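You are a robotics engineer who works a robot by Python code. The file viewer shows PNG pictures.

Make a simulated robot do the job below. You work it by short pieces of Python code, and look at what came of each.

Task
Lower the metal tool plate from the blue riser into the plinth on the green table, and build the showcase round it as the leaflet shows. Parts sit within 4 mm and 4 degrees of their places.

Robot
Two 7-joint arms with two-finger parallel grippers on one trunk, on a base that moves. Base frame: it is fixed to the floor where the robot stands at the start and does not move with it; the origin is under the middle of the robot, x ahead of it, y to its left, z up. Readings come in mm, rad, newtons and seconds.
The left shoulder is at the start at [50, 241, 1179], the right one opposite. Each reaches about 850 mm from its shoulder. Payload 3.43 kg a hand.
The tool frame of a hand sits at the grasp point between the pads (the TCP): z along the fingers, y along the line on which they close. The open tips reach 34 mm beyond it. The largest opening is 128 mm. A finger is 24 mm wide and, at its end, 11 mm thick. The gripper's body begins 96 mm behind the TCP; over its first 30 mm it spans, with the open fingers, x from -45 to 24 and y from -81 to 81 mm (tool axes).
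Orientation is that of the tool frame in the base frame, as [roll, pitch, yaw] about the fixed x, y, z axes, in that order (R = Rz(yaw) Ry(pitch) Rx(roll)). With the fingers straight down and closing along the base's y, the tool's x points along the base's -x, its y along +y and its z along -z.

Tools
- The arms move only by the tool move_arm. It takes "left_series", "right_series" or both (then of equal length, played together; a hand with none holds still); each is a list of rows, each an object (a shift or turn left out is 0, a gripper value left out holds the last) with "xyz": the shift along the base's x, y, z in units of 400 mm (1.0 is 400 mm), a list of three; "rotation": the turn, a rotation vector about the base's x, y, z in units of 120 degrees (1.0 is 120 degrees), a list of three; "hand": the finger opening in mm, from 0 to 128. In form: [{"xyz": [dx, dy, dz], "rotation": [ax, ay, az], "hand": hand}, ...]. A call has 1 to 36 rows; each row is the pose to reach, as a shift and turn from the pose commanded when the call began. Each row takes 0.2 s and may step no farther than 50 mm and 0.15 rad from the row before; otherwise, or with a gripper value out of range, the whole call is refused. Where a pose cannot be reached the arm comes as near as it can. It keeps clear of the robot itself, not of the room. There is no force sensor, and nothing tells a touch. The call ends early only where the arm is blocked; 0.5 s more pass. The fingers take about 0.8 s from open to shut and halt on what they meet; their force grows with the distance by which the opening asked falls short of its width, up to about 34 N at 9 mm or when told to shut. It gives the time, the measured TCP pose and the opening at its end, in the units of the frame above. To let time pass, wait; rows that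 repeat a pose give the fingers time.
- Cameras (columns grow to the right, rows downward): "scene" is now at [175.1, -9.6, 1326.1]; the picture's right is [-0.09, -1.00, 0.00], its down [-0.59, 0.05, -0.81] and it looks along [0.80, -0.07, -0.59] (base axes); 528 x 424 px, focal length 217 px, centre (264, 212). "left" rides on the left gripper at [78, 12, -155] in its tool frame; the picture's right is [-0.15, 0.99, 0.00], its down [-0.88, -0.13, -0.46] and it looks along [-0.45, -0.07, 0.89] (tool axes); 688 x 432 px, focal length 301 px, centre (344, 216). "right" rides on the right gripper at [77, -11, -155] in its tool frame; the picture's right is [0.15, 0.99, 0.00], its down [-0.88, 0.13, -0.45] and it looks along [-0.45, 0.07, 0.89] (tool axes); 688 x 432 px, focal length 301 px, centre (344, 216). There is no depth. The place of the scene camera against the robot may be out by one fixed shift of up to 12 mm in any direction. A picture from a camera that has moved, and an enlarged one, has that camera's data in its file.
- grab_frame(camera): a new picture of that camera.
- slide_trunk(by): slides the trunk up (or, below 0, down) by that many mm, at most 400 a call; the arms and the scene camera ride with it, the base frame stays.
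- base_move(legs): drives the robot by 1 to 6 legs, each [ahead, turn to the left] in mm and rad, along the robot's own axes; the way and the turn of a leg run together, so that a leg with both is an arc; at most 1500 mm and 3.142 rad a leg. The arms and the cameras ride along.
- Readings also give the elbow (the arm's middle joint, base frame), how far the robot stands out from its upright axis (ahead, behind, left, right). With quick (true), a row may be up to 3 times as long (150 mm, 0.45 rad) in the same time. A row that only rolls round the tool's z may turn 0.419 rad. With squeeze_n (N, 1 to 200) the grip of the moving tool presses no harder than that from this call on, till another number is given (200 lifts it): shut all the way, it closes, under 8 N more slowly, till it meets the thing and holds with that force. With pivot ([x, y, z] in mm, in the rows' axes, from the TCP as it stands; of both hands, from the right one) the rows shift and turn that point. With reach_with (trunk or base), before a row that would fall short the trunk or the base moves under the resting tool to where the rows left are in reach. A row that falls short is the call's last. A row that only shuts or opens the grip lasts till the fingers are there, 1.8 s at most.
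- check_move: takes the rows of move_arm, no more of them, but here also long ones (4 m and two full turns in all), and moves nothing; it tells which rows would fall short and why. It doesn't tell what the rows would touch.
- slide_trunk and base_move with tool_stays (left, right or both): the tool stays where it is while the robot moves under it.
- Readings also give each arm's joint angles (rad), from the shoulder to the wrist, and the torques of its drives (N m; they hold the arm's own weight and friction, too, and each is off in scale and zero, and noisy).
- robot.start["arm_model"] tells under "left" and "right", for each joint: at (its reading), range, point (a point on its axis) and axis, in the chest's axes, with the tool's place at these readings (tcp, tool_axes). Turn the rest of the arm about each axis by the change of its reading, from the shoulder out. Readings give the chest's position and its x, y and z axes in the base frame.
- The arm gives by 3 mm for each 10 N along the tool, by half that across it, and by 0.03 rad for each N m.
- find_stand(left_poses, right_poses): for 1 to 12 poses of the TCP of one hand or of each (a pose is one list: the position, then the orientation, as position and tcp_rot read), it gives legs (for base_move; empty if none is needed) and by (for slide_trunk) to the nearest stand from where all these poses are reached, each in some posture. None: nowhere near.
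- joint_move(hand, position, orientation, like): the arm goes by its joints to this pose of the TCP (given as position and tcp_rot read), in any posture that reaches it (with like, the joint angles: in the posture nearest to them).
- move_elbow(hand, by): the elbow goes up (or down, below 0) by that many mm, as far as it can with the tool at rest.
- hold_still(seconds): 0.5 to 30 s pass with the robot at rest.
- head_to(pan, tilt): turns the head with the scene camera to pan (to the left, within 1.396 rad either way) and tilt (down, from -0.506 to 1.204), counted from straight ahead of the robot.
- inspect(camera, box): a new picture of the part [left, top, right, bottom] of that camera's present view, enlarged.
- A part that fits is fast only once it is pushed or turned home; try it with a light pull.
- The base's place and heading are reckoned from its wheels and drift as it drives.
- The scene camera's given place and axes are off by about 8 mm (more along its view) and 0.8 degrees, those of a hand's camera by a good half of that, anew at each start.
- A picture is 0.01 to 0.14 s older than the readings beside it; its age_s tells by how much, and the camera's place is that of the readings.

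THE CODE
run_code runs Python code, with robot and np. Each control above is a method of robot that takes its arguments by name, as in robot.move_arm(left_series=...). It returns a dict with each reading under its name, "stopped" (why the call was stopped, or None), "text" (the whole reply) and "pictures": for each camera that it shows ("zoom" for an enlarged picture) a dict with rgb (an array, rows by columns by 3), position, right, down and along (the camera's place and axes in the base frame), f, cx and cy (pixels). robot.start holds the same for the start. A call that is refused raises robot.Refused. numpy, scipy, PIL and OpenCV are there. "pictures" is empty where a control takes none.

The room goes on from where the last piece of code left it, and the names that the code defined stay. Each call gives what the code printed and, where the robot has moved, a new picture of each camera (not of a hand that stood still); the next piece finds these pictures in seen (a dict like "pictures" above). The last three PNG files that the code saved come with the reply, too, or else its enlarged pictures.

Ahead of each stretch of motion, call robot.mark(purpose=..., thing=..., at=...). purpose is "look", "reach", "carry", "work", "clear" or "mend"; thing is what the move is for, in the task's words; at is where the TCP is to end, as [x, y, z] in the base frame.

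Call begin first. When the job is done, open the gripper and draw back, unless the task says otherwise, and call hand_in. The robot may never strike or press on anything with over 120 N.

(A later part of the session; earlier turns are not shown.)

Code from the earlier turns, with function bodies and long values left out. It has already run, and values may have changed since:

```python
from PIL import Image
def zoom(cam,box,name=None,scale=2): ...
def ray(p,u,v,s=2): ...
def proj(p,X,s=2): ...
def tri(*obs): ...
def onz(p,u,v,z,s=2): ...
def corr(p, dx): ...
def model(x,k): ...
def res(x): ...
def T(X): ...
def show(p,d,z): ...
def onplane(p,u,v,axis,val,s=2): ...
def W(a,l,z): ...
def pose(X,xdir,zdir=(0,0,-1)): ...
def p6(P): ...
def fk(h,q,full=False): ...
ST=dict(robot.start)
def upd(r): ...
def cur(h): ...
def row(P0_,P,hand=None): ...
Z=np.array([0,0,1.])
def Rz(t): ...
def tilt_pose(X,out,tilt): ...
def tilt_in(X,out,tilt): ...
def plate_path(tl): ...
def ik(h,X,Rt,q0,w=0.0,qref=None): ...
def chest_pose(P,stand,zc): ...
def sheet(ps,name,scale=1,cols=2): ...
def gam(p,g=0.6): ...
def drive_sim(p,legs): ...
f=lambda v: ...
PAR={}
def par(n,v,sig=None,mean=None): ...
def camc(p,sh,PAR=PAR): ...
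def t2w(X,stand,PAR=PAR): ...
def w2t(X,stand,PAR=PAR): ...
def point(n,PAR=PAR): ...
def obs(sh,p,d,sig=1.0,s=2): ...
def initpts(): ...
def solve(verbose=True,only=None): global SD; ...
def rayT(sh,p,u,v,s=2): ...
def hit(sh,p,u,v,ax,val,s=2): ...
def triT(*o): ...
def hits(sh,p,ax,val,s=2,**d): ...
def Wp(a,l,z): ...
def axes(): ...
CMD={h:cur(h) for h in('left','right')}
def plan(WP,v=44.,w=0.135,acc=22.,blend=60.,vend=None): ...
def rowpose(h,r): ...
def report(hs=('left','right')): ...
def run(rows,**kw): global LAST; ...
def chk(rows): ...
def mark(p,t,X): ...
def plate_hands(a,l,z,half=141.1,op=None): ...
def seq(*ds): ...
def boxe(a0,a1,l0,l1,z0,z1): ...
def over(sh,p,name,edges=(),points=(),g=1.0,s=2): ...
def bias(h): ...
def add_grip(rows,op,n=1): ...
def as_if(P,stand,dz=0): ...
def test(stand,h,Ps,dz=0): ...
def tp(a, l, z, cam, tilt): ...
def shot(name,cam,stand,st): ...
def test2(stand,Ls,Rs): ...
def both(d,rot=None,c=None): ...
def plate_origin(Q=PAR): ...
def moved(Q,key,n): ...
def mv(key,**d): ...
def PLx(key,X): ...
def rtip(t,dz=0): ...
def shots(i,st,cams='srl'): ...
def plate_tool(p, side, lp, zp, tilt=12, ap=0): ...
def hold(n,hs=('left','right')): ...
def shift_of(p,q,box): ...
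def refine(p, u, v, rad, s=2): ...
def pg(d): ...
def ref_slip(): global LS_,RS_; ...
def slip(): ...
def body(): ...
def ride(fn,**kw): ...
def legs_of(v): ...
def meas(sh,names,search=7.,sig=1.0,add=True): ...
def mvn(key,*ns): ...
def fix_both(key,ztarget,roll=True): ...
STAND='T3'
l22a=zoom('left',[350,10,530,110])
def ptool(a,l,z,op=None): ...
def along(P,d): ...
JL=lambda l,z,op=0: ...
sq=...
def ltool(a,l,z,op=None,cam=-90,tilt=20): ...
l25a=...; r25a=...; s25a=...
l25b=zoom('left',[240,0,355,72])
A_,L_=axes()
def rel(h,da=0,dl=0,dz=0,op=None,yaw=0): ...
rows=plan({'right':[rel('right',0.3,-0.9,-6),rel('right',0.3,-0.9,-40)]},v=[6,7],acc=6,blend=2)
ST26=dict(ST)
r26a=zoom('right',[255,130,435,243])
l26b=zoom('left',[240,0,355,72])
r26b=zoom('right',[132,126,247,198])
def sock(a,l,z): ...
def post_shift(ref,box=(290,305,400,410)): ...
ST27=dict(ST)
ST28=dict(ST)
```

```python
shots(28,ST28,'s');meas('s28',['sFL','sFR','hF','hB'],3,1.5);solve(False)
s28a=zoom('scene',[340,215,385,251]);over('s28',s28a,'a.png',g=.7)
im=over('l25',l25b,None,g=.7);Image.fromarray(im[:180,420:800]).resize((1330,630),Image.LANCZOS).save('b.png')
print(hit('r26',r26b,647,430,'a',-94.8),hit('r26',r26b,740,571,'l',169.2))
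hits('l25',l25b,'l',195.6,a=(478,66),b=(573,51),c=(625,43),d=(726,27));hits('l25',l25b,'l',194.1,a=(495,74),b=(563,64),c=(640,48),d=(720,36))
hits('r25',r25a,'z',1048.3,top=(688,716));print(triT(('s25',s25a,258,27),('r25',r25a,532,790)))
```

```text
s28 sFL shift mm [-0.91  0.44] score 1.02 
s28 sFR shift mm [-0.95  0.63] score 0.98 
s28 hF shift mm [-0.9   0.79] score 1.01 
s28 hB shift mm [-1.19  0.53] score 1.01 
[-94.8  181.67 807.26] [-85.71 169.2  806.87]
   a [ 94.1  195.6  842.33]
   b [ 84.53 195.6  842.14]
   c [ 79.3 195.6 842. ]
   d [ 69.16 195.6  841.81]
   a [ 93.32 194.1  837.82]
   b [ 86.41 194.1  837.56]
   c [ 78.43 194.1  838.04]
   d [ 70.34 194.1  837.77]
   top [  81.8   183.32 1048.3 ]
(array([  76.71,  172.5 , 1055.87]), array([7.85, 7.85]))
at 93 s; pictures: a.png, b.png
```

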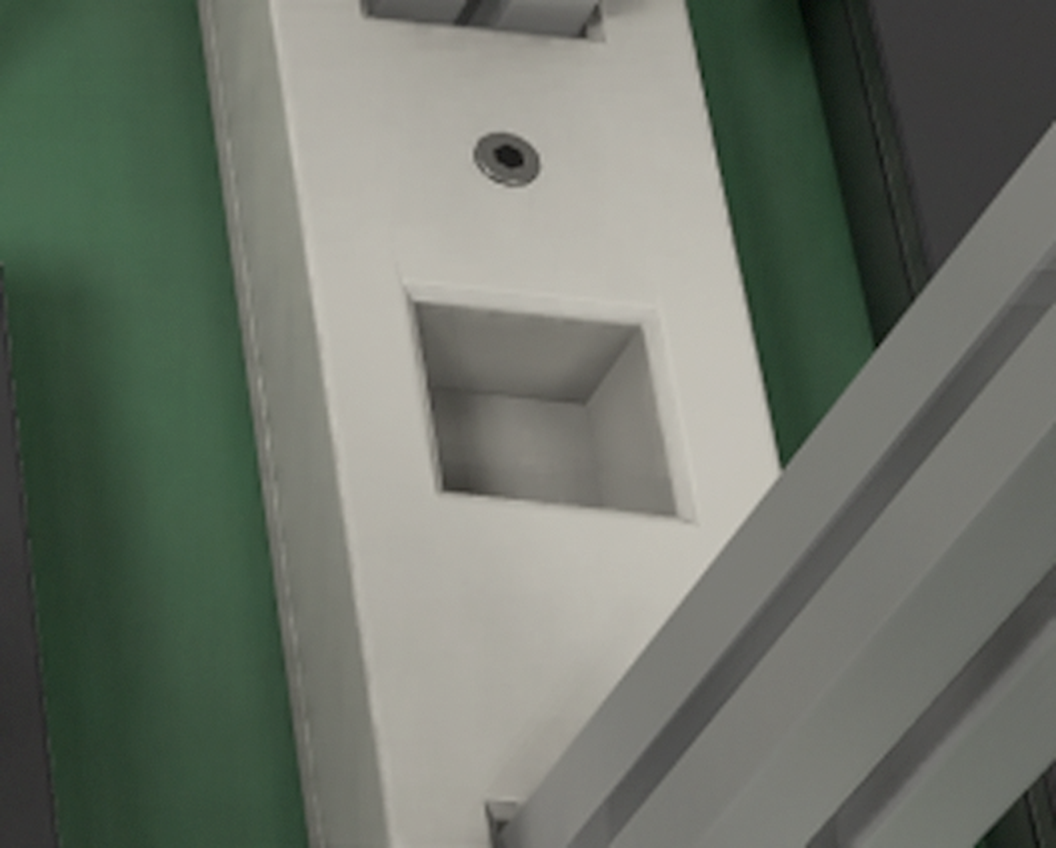

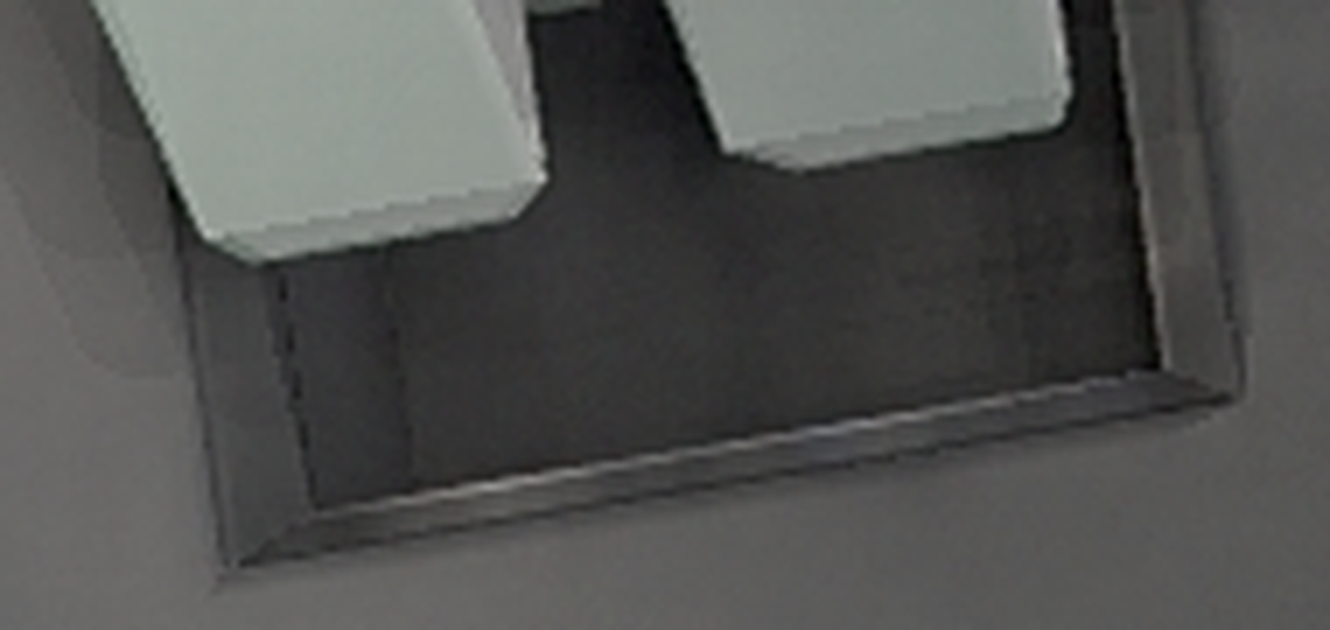

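```python
mark('work','post',Wp(82,182,1001))
r=run(plan({'right':[rel('right',dz=24),rel('right',dz=-5),rel('right',dz=-26)]},v=[12,10,6],acc=8,blend=[0,2]));r29a=post_shift(r25a)
ST29=dict(ST);shots(29,ST29,'r');meas('r29',['sFL','rbFR','rbBR'],4);solve(False);print(PAR['n_r29'])
Image.fromarray(r29a['rgb']).save('a.png')
```

```text
right T [ 80.38 181.4  994.5 ] off [-1.71  0.39 14.5 ] [ 0.58 -0.03 -0.13] open 24.8 q [1.758, -0.087, -1.92, 0.967, -1.117, 1.127, -0.323] tq [3.53, -0.83, -2.07, 0.7, -0.9, 0.66, 0.06]
chest [212.2, 147.7, 1218.1] base [211.6, 149.5, -0.095] t 94.8
post in hand [0.63 8.41 0.91]
r29 sFL shift mm [-1.35  0.01] score 0.88 
r29 rbFR shift mm [-0.69  1.01] score 0.72 
r29 rbBR shift mm [-0.27  1.08] score 0.93 
[ 0.48  0.07  0.99 -0.    0.    0.  ]
at 95 s; pictures: scene, right, a.png
```

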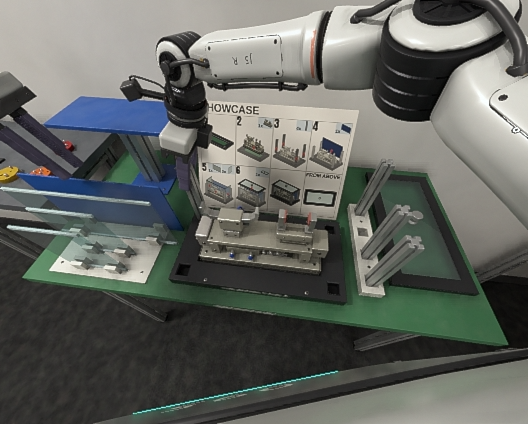

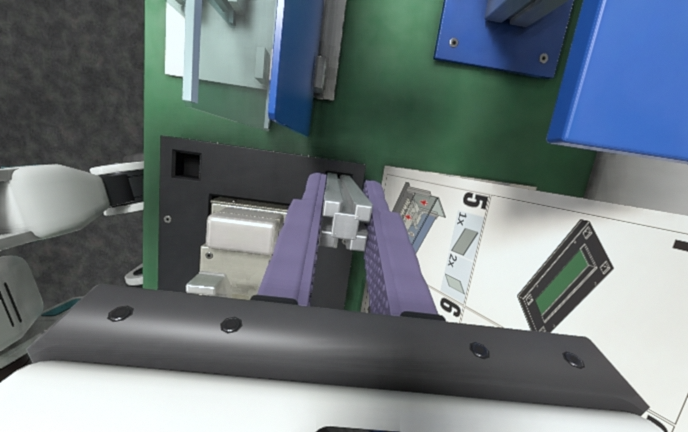

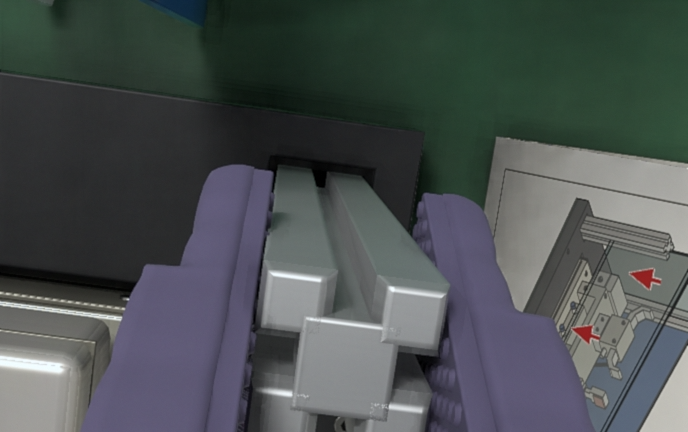

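```python
r=run(plan({'right':[rel('right',dz=14.5+4)]},v=6,acc=4));post_shift(r29a)
ST30=dict(ST);shots(30,ST30,'r');meas('r30',['sFL','rbFR','rbBR'],4);solve(False);print(PAR['n_r30'])
def camz(sh,p): return w2t(camc(p,sh)['position'],STAND)
r30a=zoom('right',[255,130,435,243]);print(camz('r29',r29a),camz('r30',r30a))
sheet([r29a,r30a],'a.png')
```

```text
right T [ 80.72 181.25 997.8 ] off [-1.45  0.28 -0.7 ] [ 0.58 -0.14  0.01] open 24.9 q [1.772, -0.079, -1.916, 0.99, -1.121, 1.129, -0.309] tq [15.72, 2.74, 4.41, -2.39, -0.06, 0.48, -0.03]
chest [212.5, 148.4, 1218.8] base [211.6, 149.5, -0.095] t 96.7
post in hand [0.96 0.56 0.97]
r30 sFL shift mm [-0.82 -0.21] score 0.87 
r30 rbFR shift mm [-0.34 -0.22] score 0.73 
r30 rbBR shift mm [-0.3  -0.35] score 0.96 
[ 0.24 -0.12  0.28  0.    0.   -0.  ]
[  69.52  216.82 1164.42] [  69.02  217.13 1168.52]
at 97 s; pictures: scene, right, a.png
```

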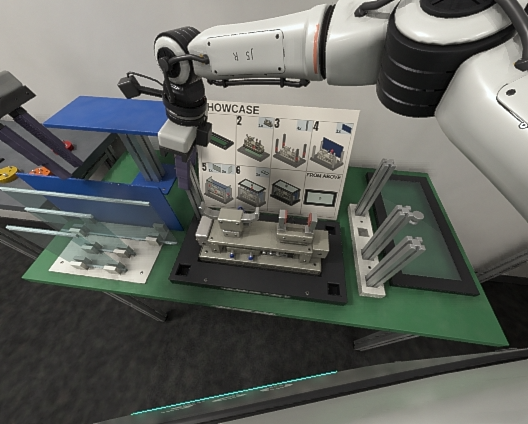

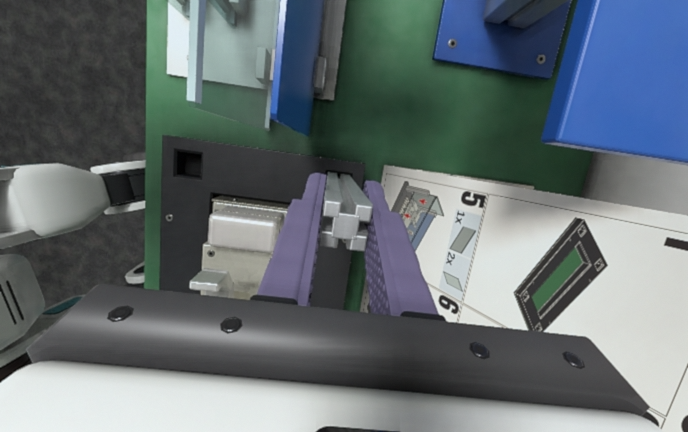

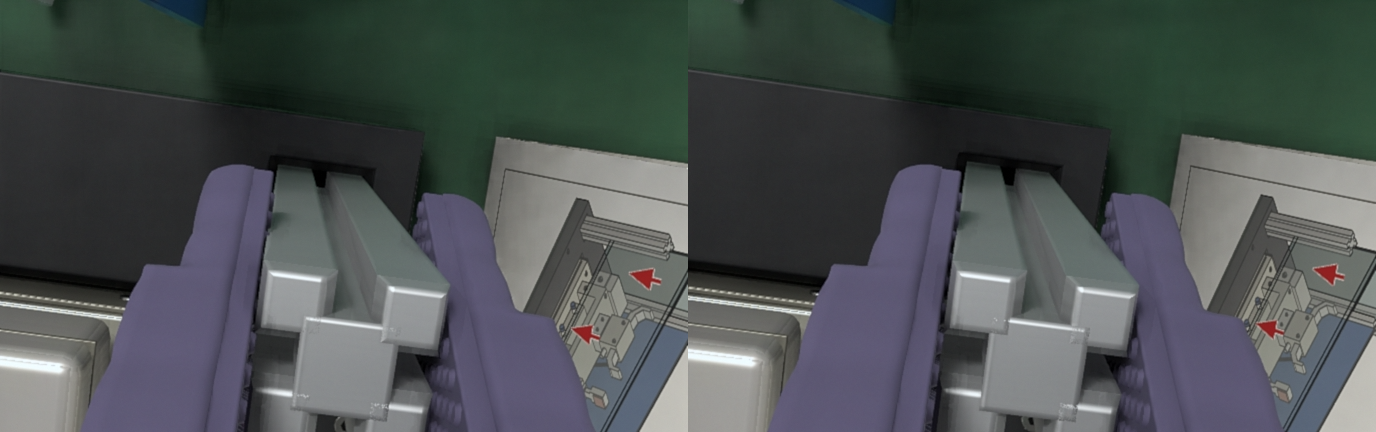

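```python
def bias(h): return CMD[h][0]-cur(h)[0]
def fetch_post(name,down,via=()):
    rows=plan({'right':[rel('right',dz=down)]},v=5,acc=6) if down else {'right_series':[{'xyz':[0,0,0],'rotation':[0,0,0],'hand':0.}]}
    add_grip(rows,48,1)
    if not down: rows['right_series']=rows['right_series'][1:]
    mark('clear','post',along(CMD['right'],75)[0]);run(rows)
    a,l,_=point(name);G=ptool(a+.4,l,997,48)
    wp=[along(CMD['right'],88)+(48,),*via,along(G,92),G]
    rows=plan({'right':wp},v=[30]+[44]*(len(wp)-2)+[24],acc=16,blend=[28]+[40]*len(via)+[28]);add_grip(rows,0,2)
    if chk(rows):
        mark('reach','post',G[0]);run(rows)
    return zoom('right',[255,130,435,243])
p_=fetch_post('t1',-5.5)
print(shift_of(r25a,p_,(290,305,400,410)));ST31=dict(ST);shots(31,ST31,'r');Image.fromarray(p_['rgb']).save('a.png');r31a=p_
```

```text
right T [ 80.99 180.16 993.5 ] off [-1.23 -0.81  0.5 ] [-0.05 -0.14 -0.05] open 47.7 q [1.761, -0.086, -1.922, 0.979, -1.124, 1.131, -0.312] tq [15.55, 0.8, 5.31, -2.05, 0.09, -0.27, 0.0]
chest [212.2, 148.2, 1218.8] base [211.6, 149.5, -0.095] t 98.4
21 rows: every row is in reach
right T [ -50.11 -274.95  996.  ] off [-0.47  0.14 -1.  ] [-0.05 -0.14 -0.04] open 24.4 q [2.126, 1.663, -2.089, 2.423, -1.449, 1.403, -0.518] tq [4.06, -5.05, 4.68, 0.57, 0.17, -0.29, 0.04]
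chest [212.6, 147.3, 1221.5] base [211.6, 149.5, -0.095] t 103.6
[-0.46  2.72  0.86]
at 104 s; pictures: scene, right, a.png
```

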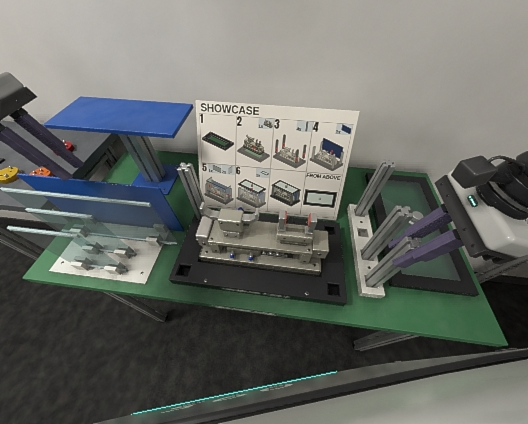

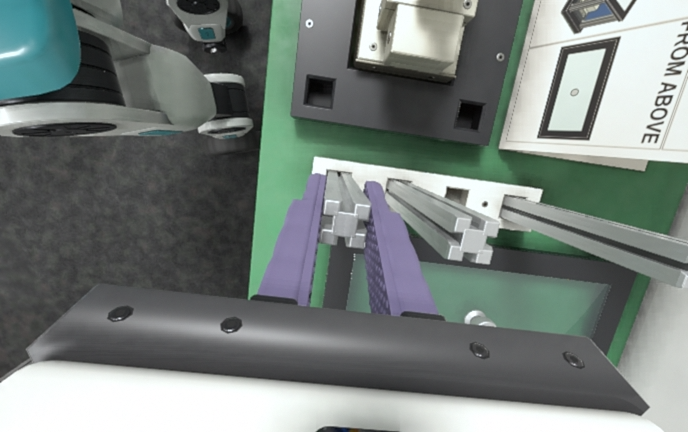

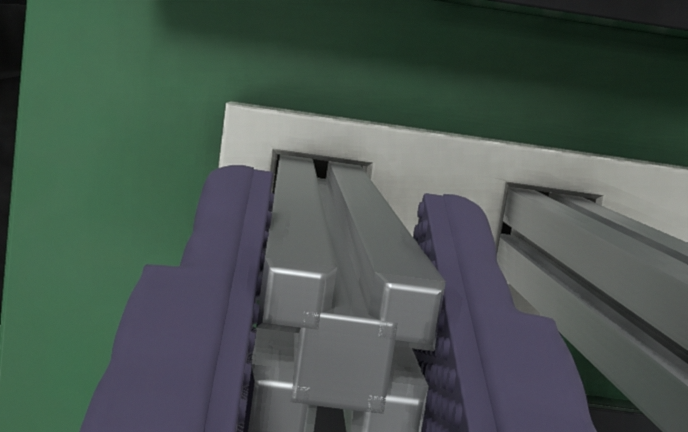

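```python
def carry_post(a,l,via,i):
    X=w2t(CMD['right'][0],STAND)
    wp=[ptool(X[0],X[1],1046)]+[ptool(*v,1046) for v in via]+[ptool(a,l-.4,1034)]
    rows=plan({'right':wp},v=[16]+[44]*len(via)+[22],acc=14,blend=[10]+[40]*(len(via)-1)+[20])
    if not chk(rows):return
    mark('carry','post',Wp(a,l,1001));run(rows);shots(i,dict(ST),'rs')
    sh='r%d'%i;ns=[n for n in('sFL','sFR','sBL','sBR','kR','rbFR') if np.linalg.norm(point(n)[:2]-[a,l])<260]
    T_=meas(sh,ns,3,add=False);sheet(T_,'b.png',cols=6)
    p=zoom('right',[290,145,405,217]);over(sh,p,'a.png',sq(a,l,829.3,15.4),g=.6);return p
r32a=carry_post(-82,182,[(-84,-190),(-90,140)],32)
```

```text
16 rows: every row is in reach
right T [ -82.44  181.51 1034.7 ] off [-0.44 -0.09  0.7 ] [-0.05 -0.03 -0.01] open 24.4 q [1.951, -0.066, -1.829, 1.55, -1.241, 1.061, 0.257] tq [12.93, 3.36, 6.15, -2.14, -0.23, -0.5, -0.02]
chest [213.4, 149.1, 1221.3] base [211.6, 149.5, -0.095] t 107.2
r32 sFL shift mm [-0.58 -2.05] score -0.02 REJECTED
r32 sBL shift mm [0.24 0.04] score 1.13 
r32 kR shift mm [0.18 0.16] score 1.26
at 107 s; pictures: scene, right, b.png, a.png
```

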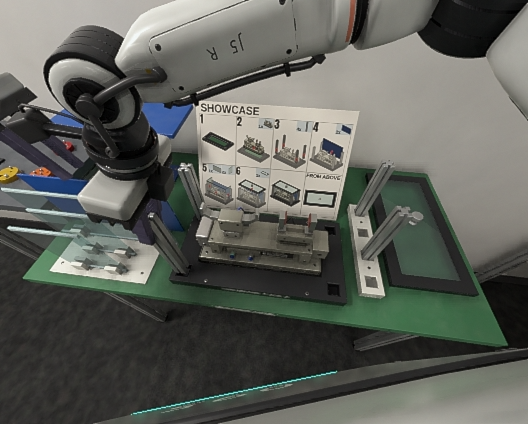

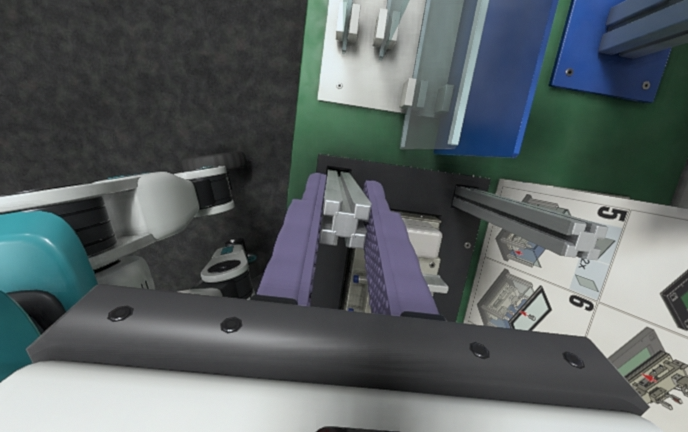

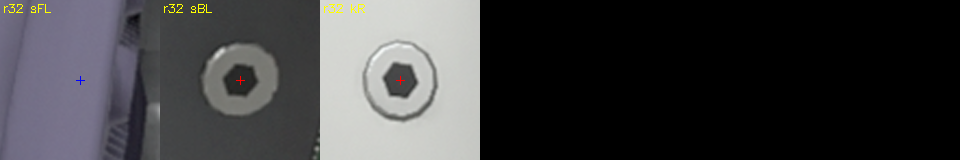

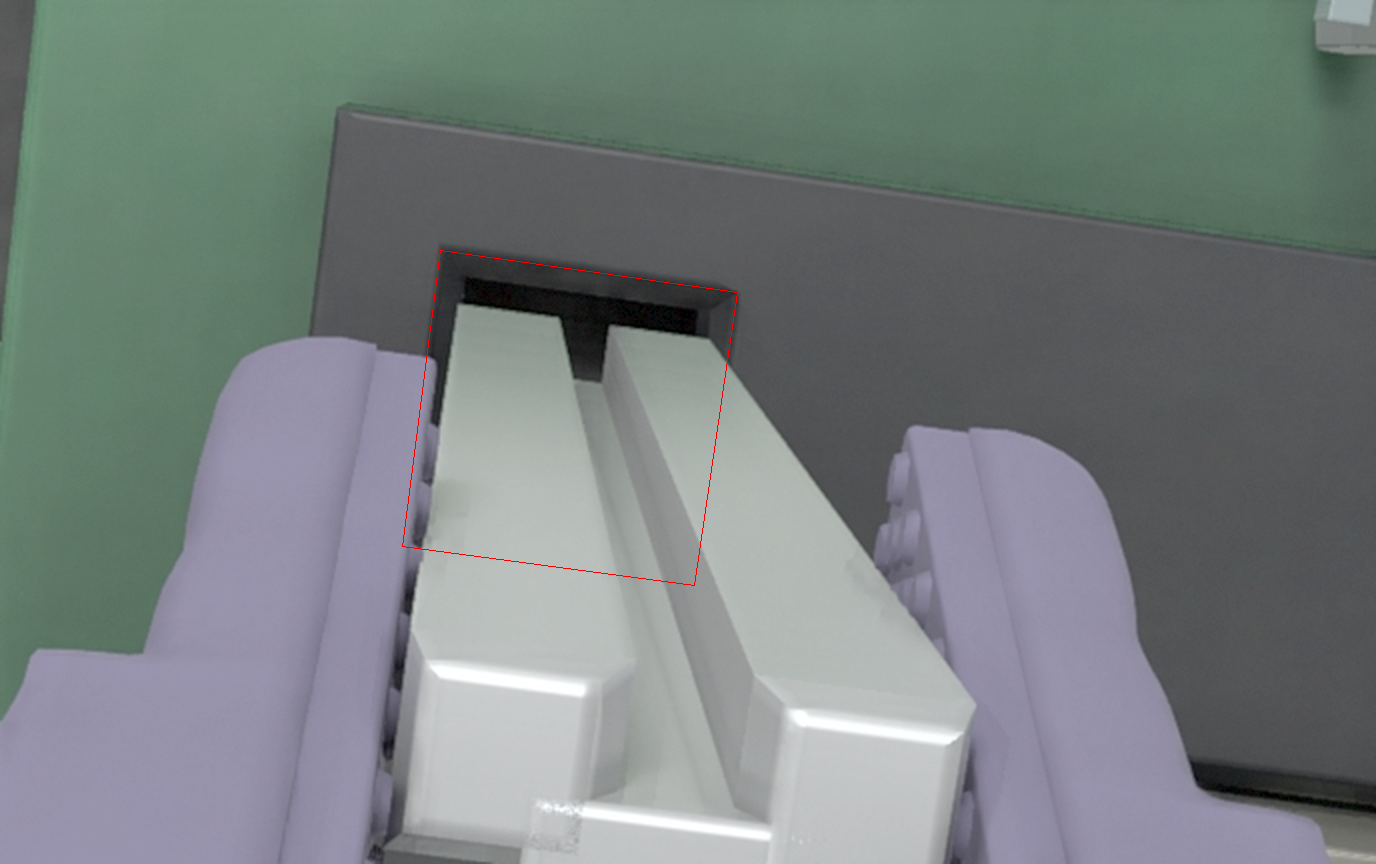

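```python
def seat(sh,p,foot,rim):
    zf=cur('right')[0][2]-190.0
    F=np.mean([hit(sh,p,*uv,'z',zf) for uv in foot],0);Rm=np.mean([hit(sh,p,*uv,'z',829.3) for uv in rim],0)
    d=Rm-F-[0,15.5-12.5,0];print('correction',d[:2]);assert np.abs(d[:2]).max()<4
    dz=996.5-CMD['right'][0][2]
    run(plan({'right':[rel('right',d[0],d[1],-7),rel('right',d[0],d[1],dz)]},v=[6,8],acc=6,blend=2))
r32b=zoom('right',[380,40,640,275])
seat('r32',r32a,[(458,303),(709,339)],[(440,248),(738,291)])
p_=zoom('right',[255,130,435,243]);print(shift_of(r31a,p_,(290,305,400,410)));over('r32',r32b,'a.png');
```

```text
correction [0.36 1.18]
right T [-83.05 181.7  999.7 ] off [-1.42 -1.09  3.2 ] [-0.05 -0.03 -0.01] open 24.4 q [1.897, -0.087, -1.881, 1.548, -1.295, 1.005, 0.276] tq [10.3, 0.94, 4.45, -1.68, -0.14, -0.24, -0.05]
chest [212.7, 148.7, 1221.7] base [211.6, 149.5, -0.095] t 108.6
[0.01 0.87 0.87]
at 109 s; pictures: scene, right, a.png
```

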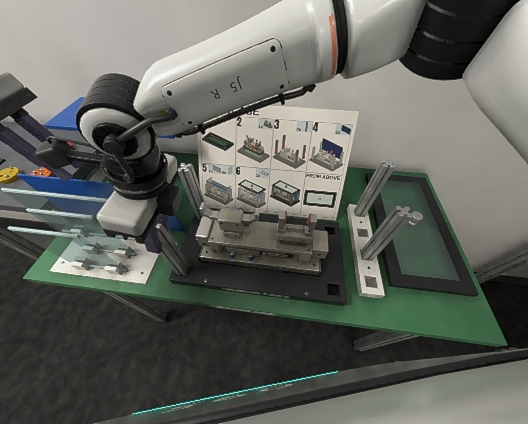

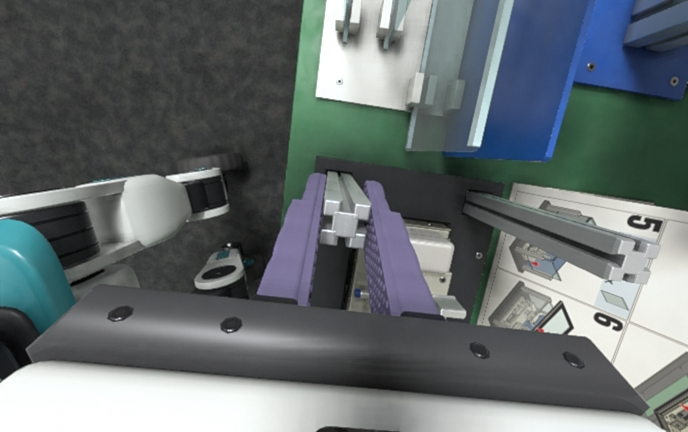

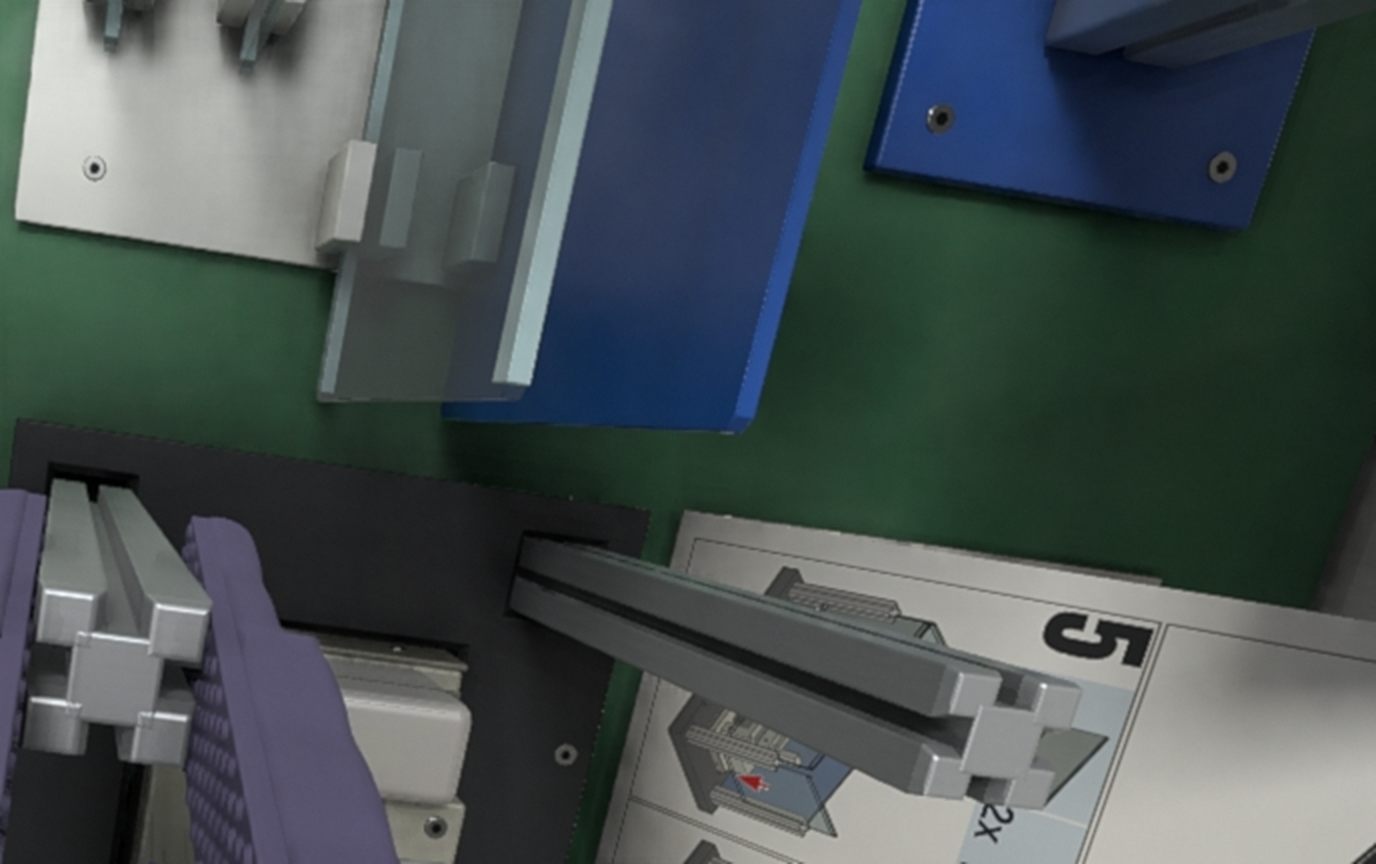

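```python
r33a=fetch_post('t4',0);print(shift_of(r25a,r33a,(290,305,400,410)))
if 23<ST['right_gripper_width']<26: r34a=carry_post(82,-182,[(112,-240)],34)
```

```text
right T [-82.81 182.44 994.8 ] off [-1.18 -0.34 -1.7 ] [-0.05 -0.03 -0.01] open 47.7 q [1.892, -0.089, -1.887, 1.55, -1.3, 0.998, 0.279] tq [13.24, 2.48, 5.93, -1.65, -0.2, -0.41, 0.06]
chest [213.0, 148.9, 1221.4] base [211.6, 149.5, -0.095] t 109.5
22 rows: every row is in reach
right T [ 158.5  -275.79  996.2 ] off [-1.86 -0.72 -0.8 ] [-0.05 -0.03 -0.01] open 25.0 q [1.864, 1.134, -1.957, 1.566, -1.239, 1.292, -0.925] tq [11.26, -2.85, 6.53, -0.28, 0.22, -0.23, 0.0]
chest [213.2, 149.0, 1222.0] base [211.6, 149.5, -0.095] t 114.8
[-0.99  0.56  0.83]
9 rows: every row is in reach
right T [  80.87 -182.86 1033.2 ] off [-1.13 -0.46 -0.8 ] [-0.05 -0.03 -0.01] open 25.0 q [1.963, 1.077, -1.923, 1.915, -1.274, 1.279, -0.508] tq [10.67, -2.45, 6.85, -1.03, 0.24, -0.45, 0.02]
chest [213.1, 148.0, 1220.2] base [211.6, 149.5, -0.095] t 117.0
r34 sFR shift mm [1.29 0.17] score 0.92 
r34 sBR shift mm [0.96 0.26] score 0.99
at 117 s; pictures: scene, right, b.png, a.png
```

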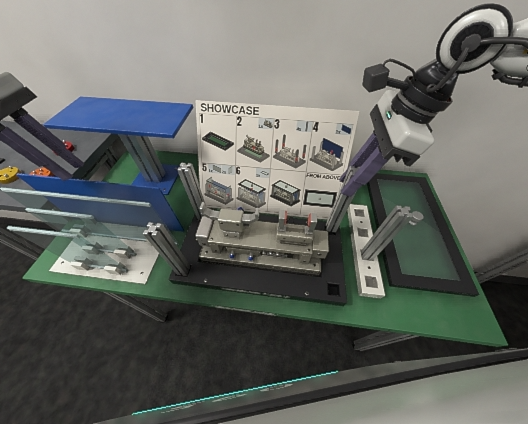

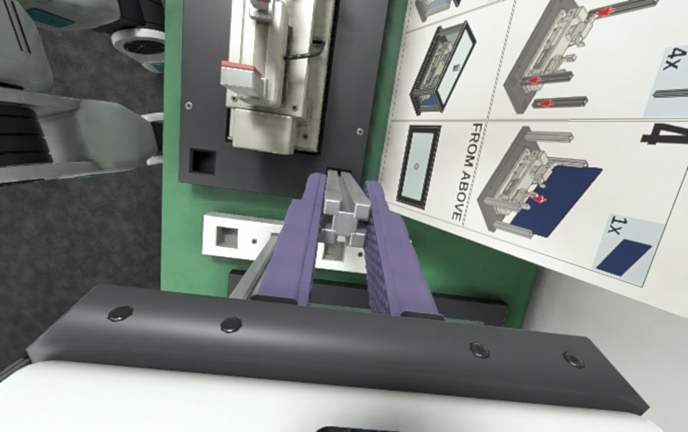

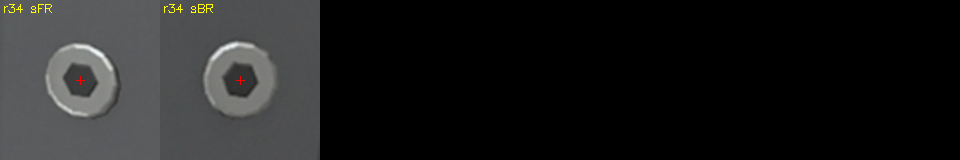

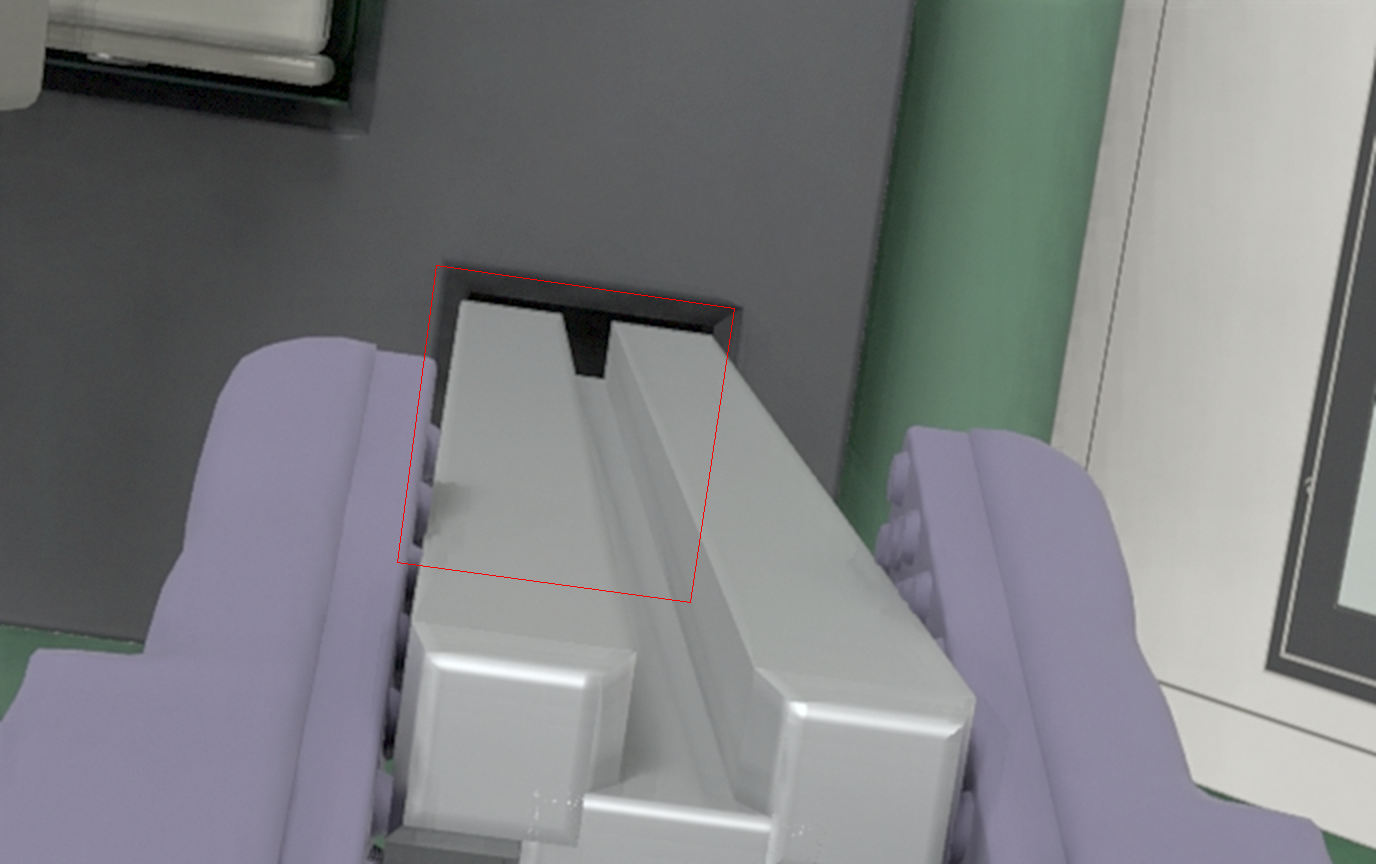

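```python
r34b=zoom('right',[470,100,688,300])
seat('r34',r34a,[(461,300),(712,335)],[(444,262),(743,307)])
if cur('right')[0][2]<1002:
    r35a=fetch_post('t2',0);print(shift_of(r25a,r35a,(290,305,400,410)))
    if 23<ST['right_gripper_width']<26: r36a=carry_post(-82,-182,[(-40,-240)],36)
```

```text
correction [ 0.73 -0.53]
right T [  81.88 -183.21 1000.7 ] off [-0.85 -0.28  4.2 ] [ 0.07 -0.03 -0.01] open 25.0 q [1.913, 1.075, -1.972, 1.913, -1.319, 1.196, -0.522] tq [7.49, -1.59, 4.05, -0.59, -0.43, -0.11, -0.09]
chest [212.6, 148.4, 1221.2] base [211.6, 149.5, -0.095] t 118.5
right T [  82.7  -183.63  995.8 ] off [-0.03 -0.7  -0.7 ] [ 0.01  0.09 -0.03] open 47.6 q [1.906, 1.079, -1.977, 1.916, -1.328, 1.187, -0.522] tq [10.91, -1.64, 6.44, 0.09, 0.15, -0.18, 0.03]
chest [213.7, 147.9, 1221.2] base [211.6, 149.5, -0.095] t 119.6
12 rows: every row is in reach
right T [  19.52 -274.4   996.2 ] off [-1.29  0.6  -0.8 ] [ 0.01  0.09 -0.03] open 24.5 q [1.915, 1.482, -1.922, 2.161, -1.396, 1.335, -0.632] tq [6.76, -3.47, 5.86, 0.42, 0.18, -0.29, 0.03]
chest [213.6, 148.0, 1221.3] base [211.6, 149.5, -0.095] t 123.0
[-0.73  4.07  0.86]
10 rows: every row is in reach
right T [ -81.39 -183.08 1035.1 ] off [ 0.61 -0.68  1.1 ] [ 0.01  0.09 -0.03] open 24.5 q [2.103, 1.279, -1.937, 2.515, -1.344, 1.278, -0.086] tq [6.52, -2.75, 4.95, -1.25, 0.02, -0.42, -0.02]
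chest [214.5, 147.9, 1219.5] base [211.6, 149.5, -0.095] t 125.6
r36 sFR shift mm [-0.29 -1.21] score 0.98 
r36 sBR shift mm [-0.43 -1.12] score 1.05
at 126 s; pictures: scene, right, b.png, a.png
```

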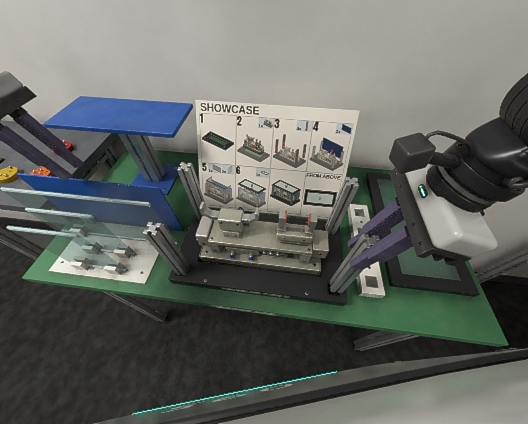

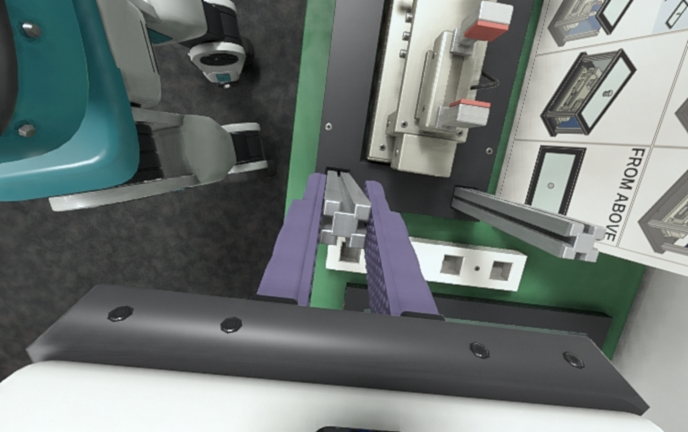

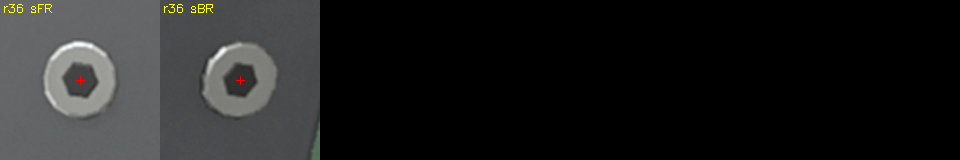

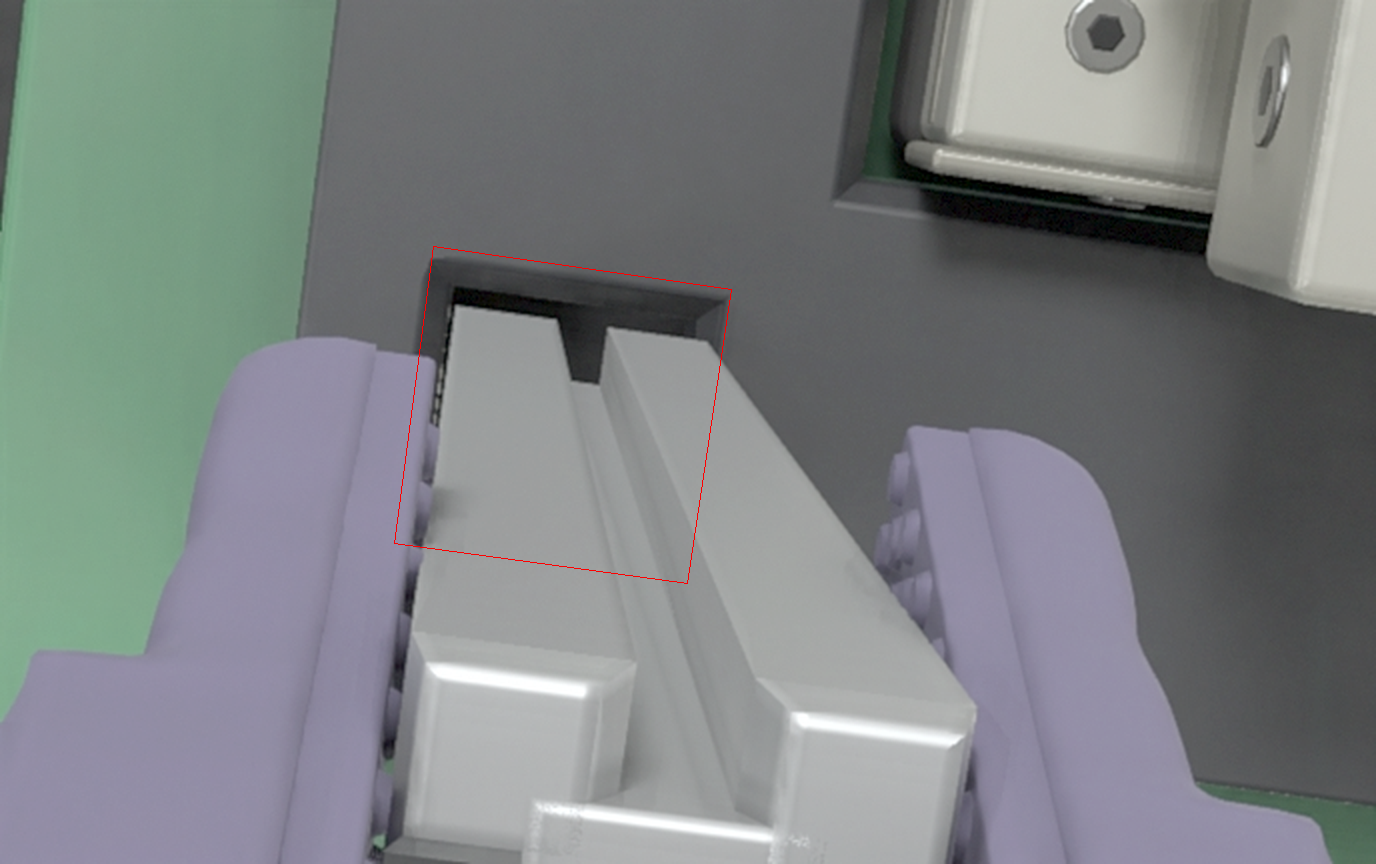

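```python
ok=chk(plan({'right':[rel('right',-.3,.5,-7),rel('right',-.3,.5,-37.5)]},v=[6,8],acc=6,blend=2))
q=np.array(ST['right_joint angles']);X,R,P=fk('right',q,True);print('wrist from shoulder',P[5]-P[1],np.linalg.norm(P[5]-P[1]))
```

```text
6 rows: right hand would fall short: row 1, 2, 3, 4, 5, 6 (row 1: joint 4 at its end (1 is at the shoulder); short by 6.0 mm and 0.0 rad; the last pose is in reach with the trunk moved by -50.0 mm; with reach_with the robot looks for a place from which the rows are in reach)
wrist from shoulder [221.59 -18.47  42.35] 226.35996885827035
at 126 s; pictures: scene
```

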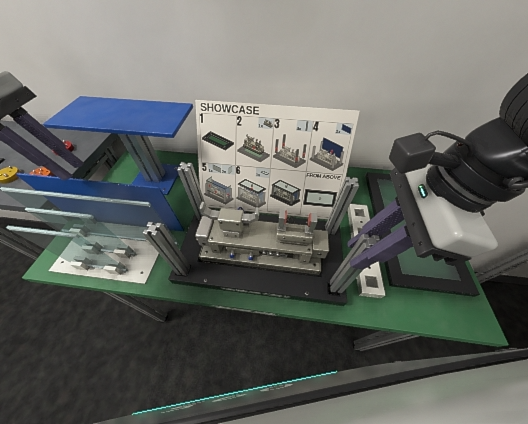

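```python
zf=cur('right')[0][2]-190.0
F=np.mean([hit('r36',r36a,*uv,'z',zf) for uv in [(456,305),(706,342)]],0);Rm=np.mean([hit('r36',r36a,*uv,'z',829.3) for uv in [(430,258),(728,301)]],0);print((Rm-F-[0,3,0])[:2])
print('blue pane a',[hit('l25',l25a,u,v,'z',989.5) for u,v in((606,5),(628,5),(712,850),(732,850))])
shots(37,dict(ST),'s');meas('r36',['sFR','sBR'],3)
mark('carry','post',Wp(-82,-182,1001))
r=ride(robot.slide_trunk,by=-38);ST38=dict(ST);shots(38,ST38)
p_=zoom('right',[255,130,435,243]);print(shift_of(r35a,p_,(290,305,400,410)))
T_=meas('r38',['sFR','sBR'],3)+meas('l38',['kL','rbFR','rbFL','rbBR','rbBL'],3)+meas('s38',['sFL','sFR','kR'],3,1.5);solve(False);print(PAR['n_r38'],PAR['n_l38'])
l38a=zoom('left',[200,0,560,300]);over('l38',l38a,'a.png');s38a=zoom('scene',[0,140,200,300]);over('s38',s38a,'b.png');
```

```text
[-0.32  0.32]
blue pane a [array([ 36.93, 278.87, 989.5 ]), array([ 32.72, 279.52, 989.5 ]), array([ 37.37, 444.85, 989.5 ]), array([ 33.19, 445.36, 989.5 ])]
r36 sFR shift mm [-0.29 -1.21] score 0.98 
r36 sBR shift mm [-0.43 -1.12] score 1.05 
left T [  37.57  428.3  1008.2 ] off [-0.3  -1.57 -4.  ] [ 0.18 -0.03  0.21] open 28.2 q [1.799, 0.684, -1.963, 0.77, -0.935, 1.613, -1.81] tq [21.05, -1.29, 3.88, -1.03, 0.29, 0.03, -0.04]
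right T [ -79.57 -182.78  999.9 ] off [ 2.43 -0.38 -1.3 ] [ 0.24  0.36 -0.02] open 24.5 q [2.094, 1.281, -1.936, 2.51, -1.344, 1.274, -0.091] tq [4.92, -3.67, 2.83, -0.62, -0.3, 0.15, 0.01]
chest [212.8, 148.0, 1186.7] base [211.6, 149.5, -0.095] t 126.7
[0.33 0.15 0.87]
r38 sFR shift mm [ 1.74 -0.64] score 0.98 
r38 sBR shift mm [ 1.78 -0.58] score 1.05 
l38 kL shift mm [-0.01 -0.84] score 1.15 
l38 rbFR shift mm [-0.6  -1.01] score 0.70 
l38 rbFL shift mm [-0.46 -1.12] score 0.66 
l38 rbBR shift mm [-0.78 -0.99] score 0.83 
l38 rbBL shift mm [-0.67 -1.19] score 0.85 
s38 sFL shift mm [-0.76  0.39] score 1.05 
s38 sFR shift mm [-0.75  0.61] score 1.00 
s38 kR shift mm [-0.71  0.47] score 1.03 
[-0.83 -0.29 -0.22  0.   -0.   -0.  ] [-0.03  0.45 -0.29 -0.   -0.   -0.  ]
at 127 s; pictures: scene, right, left, a.png, b.png
```

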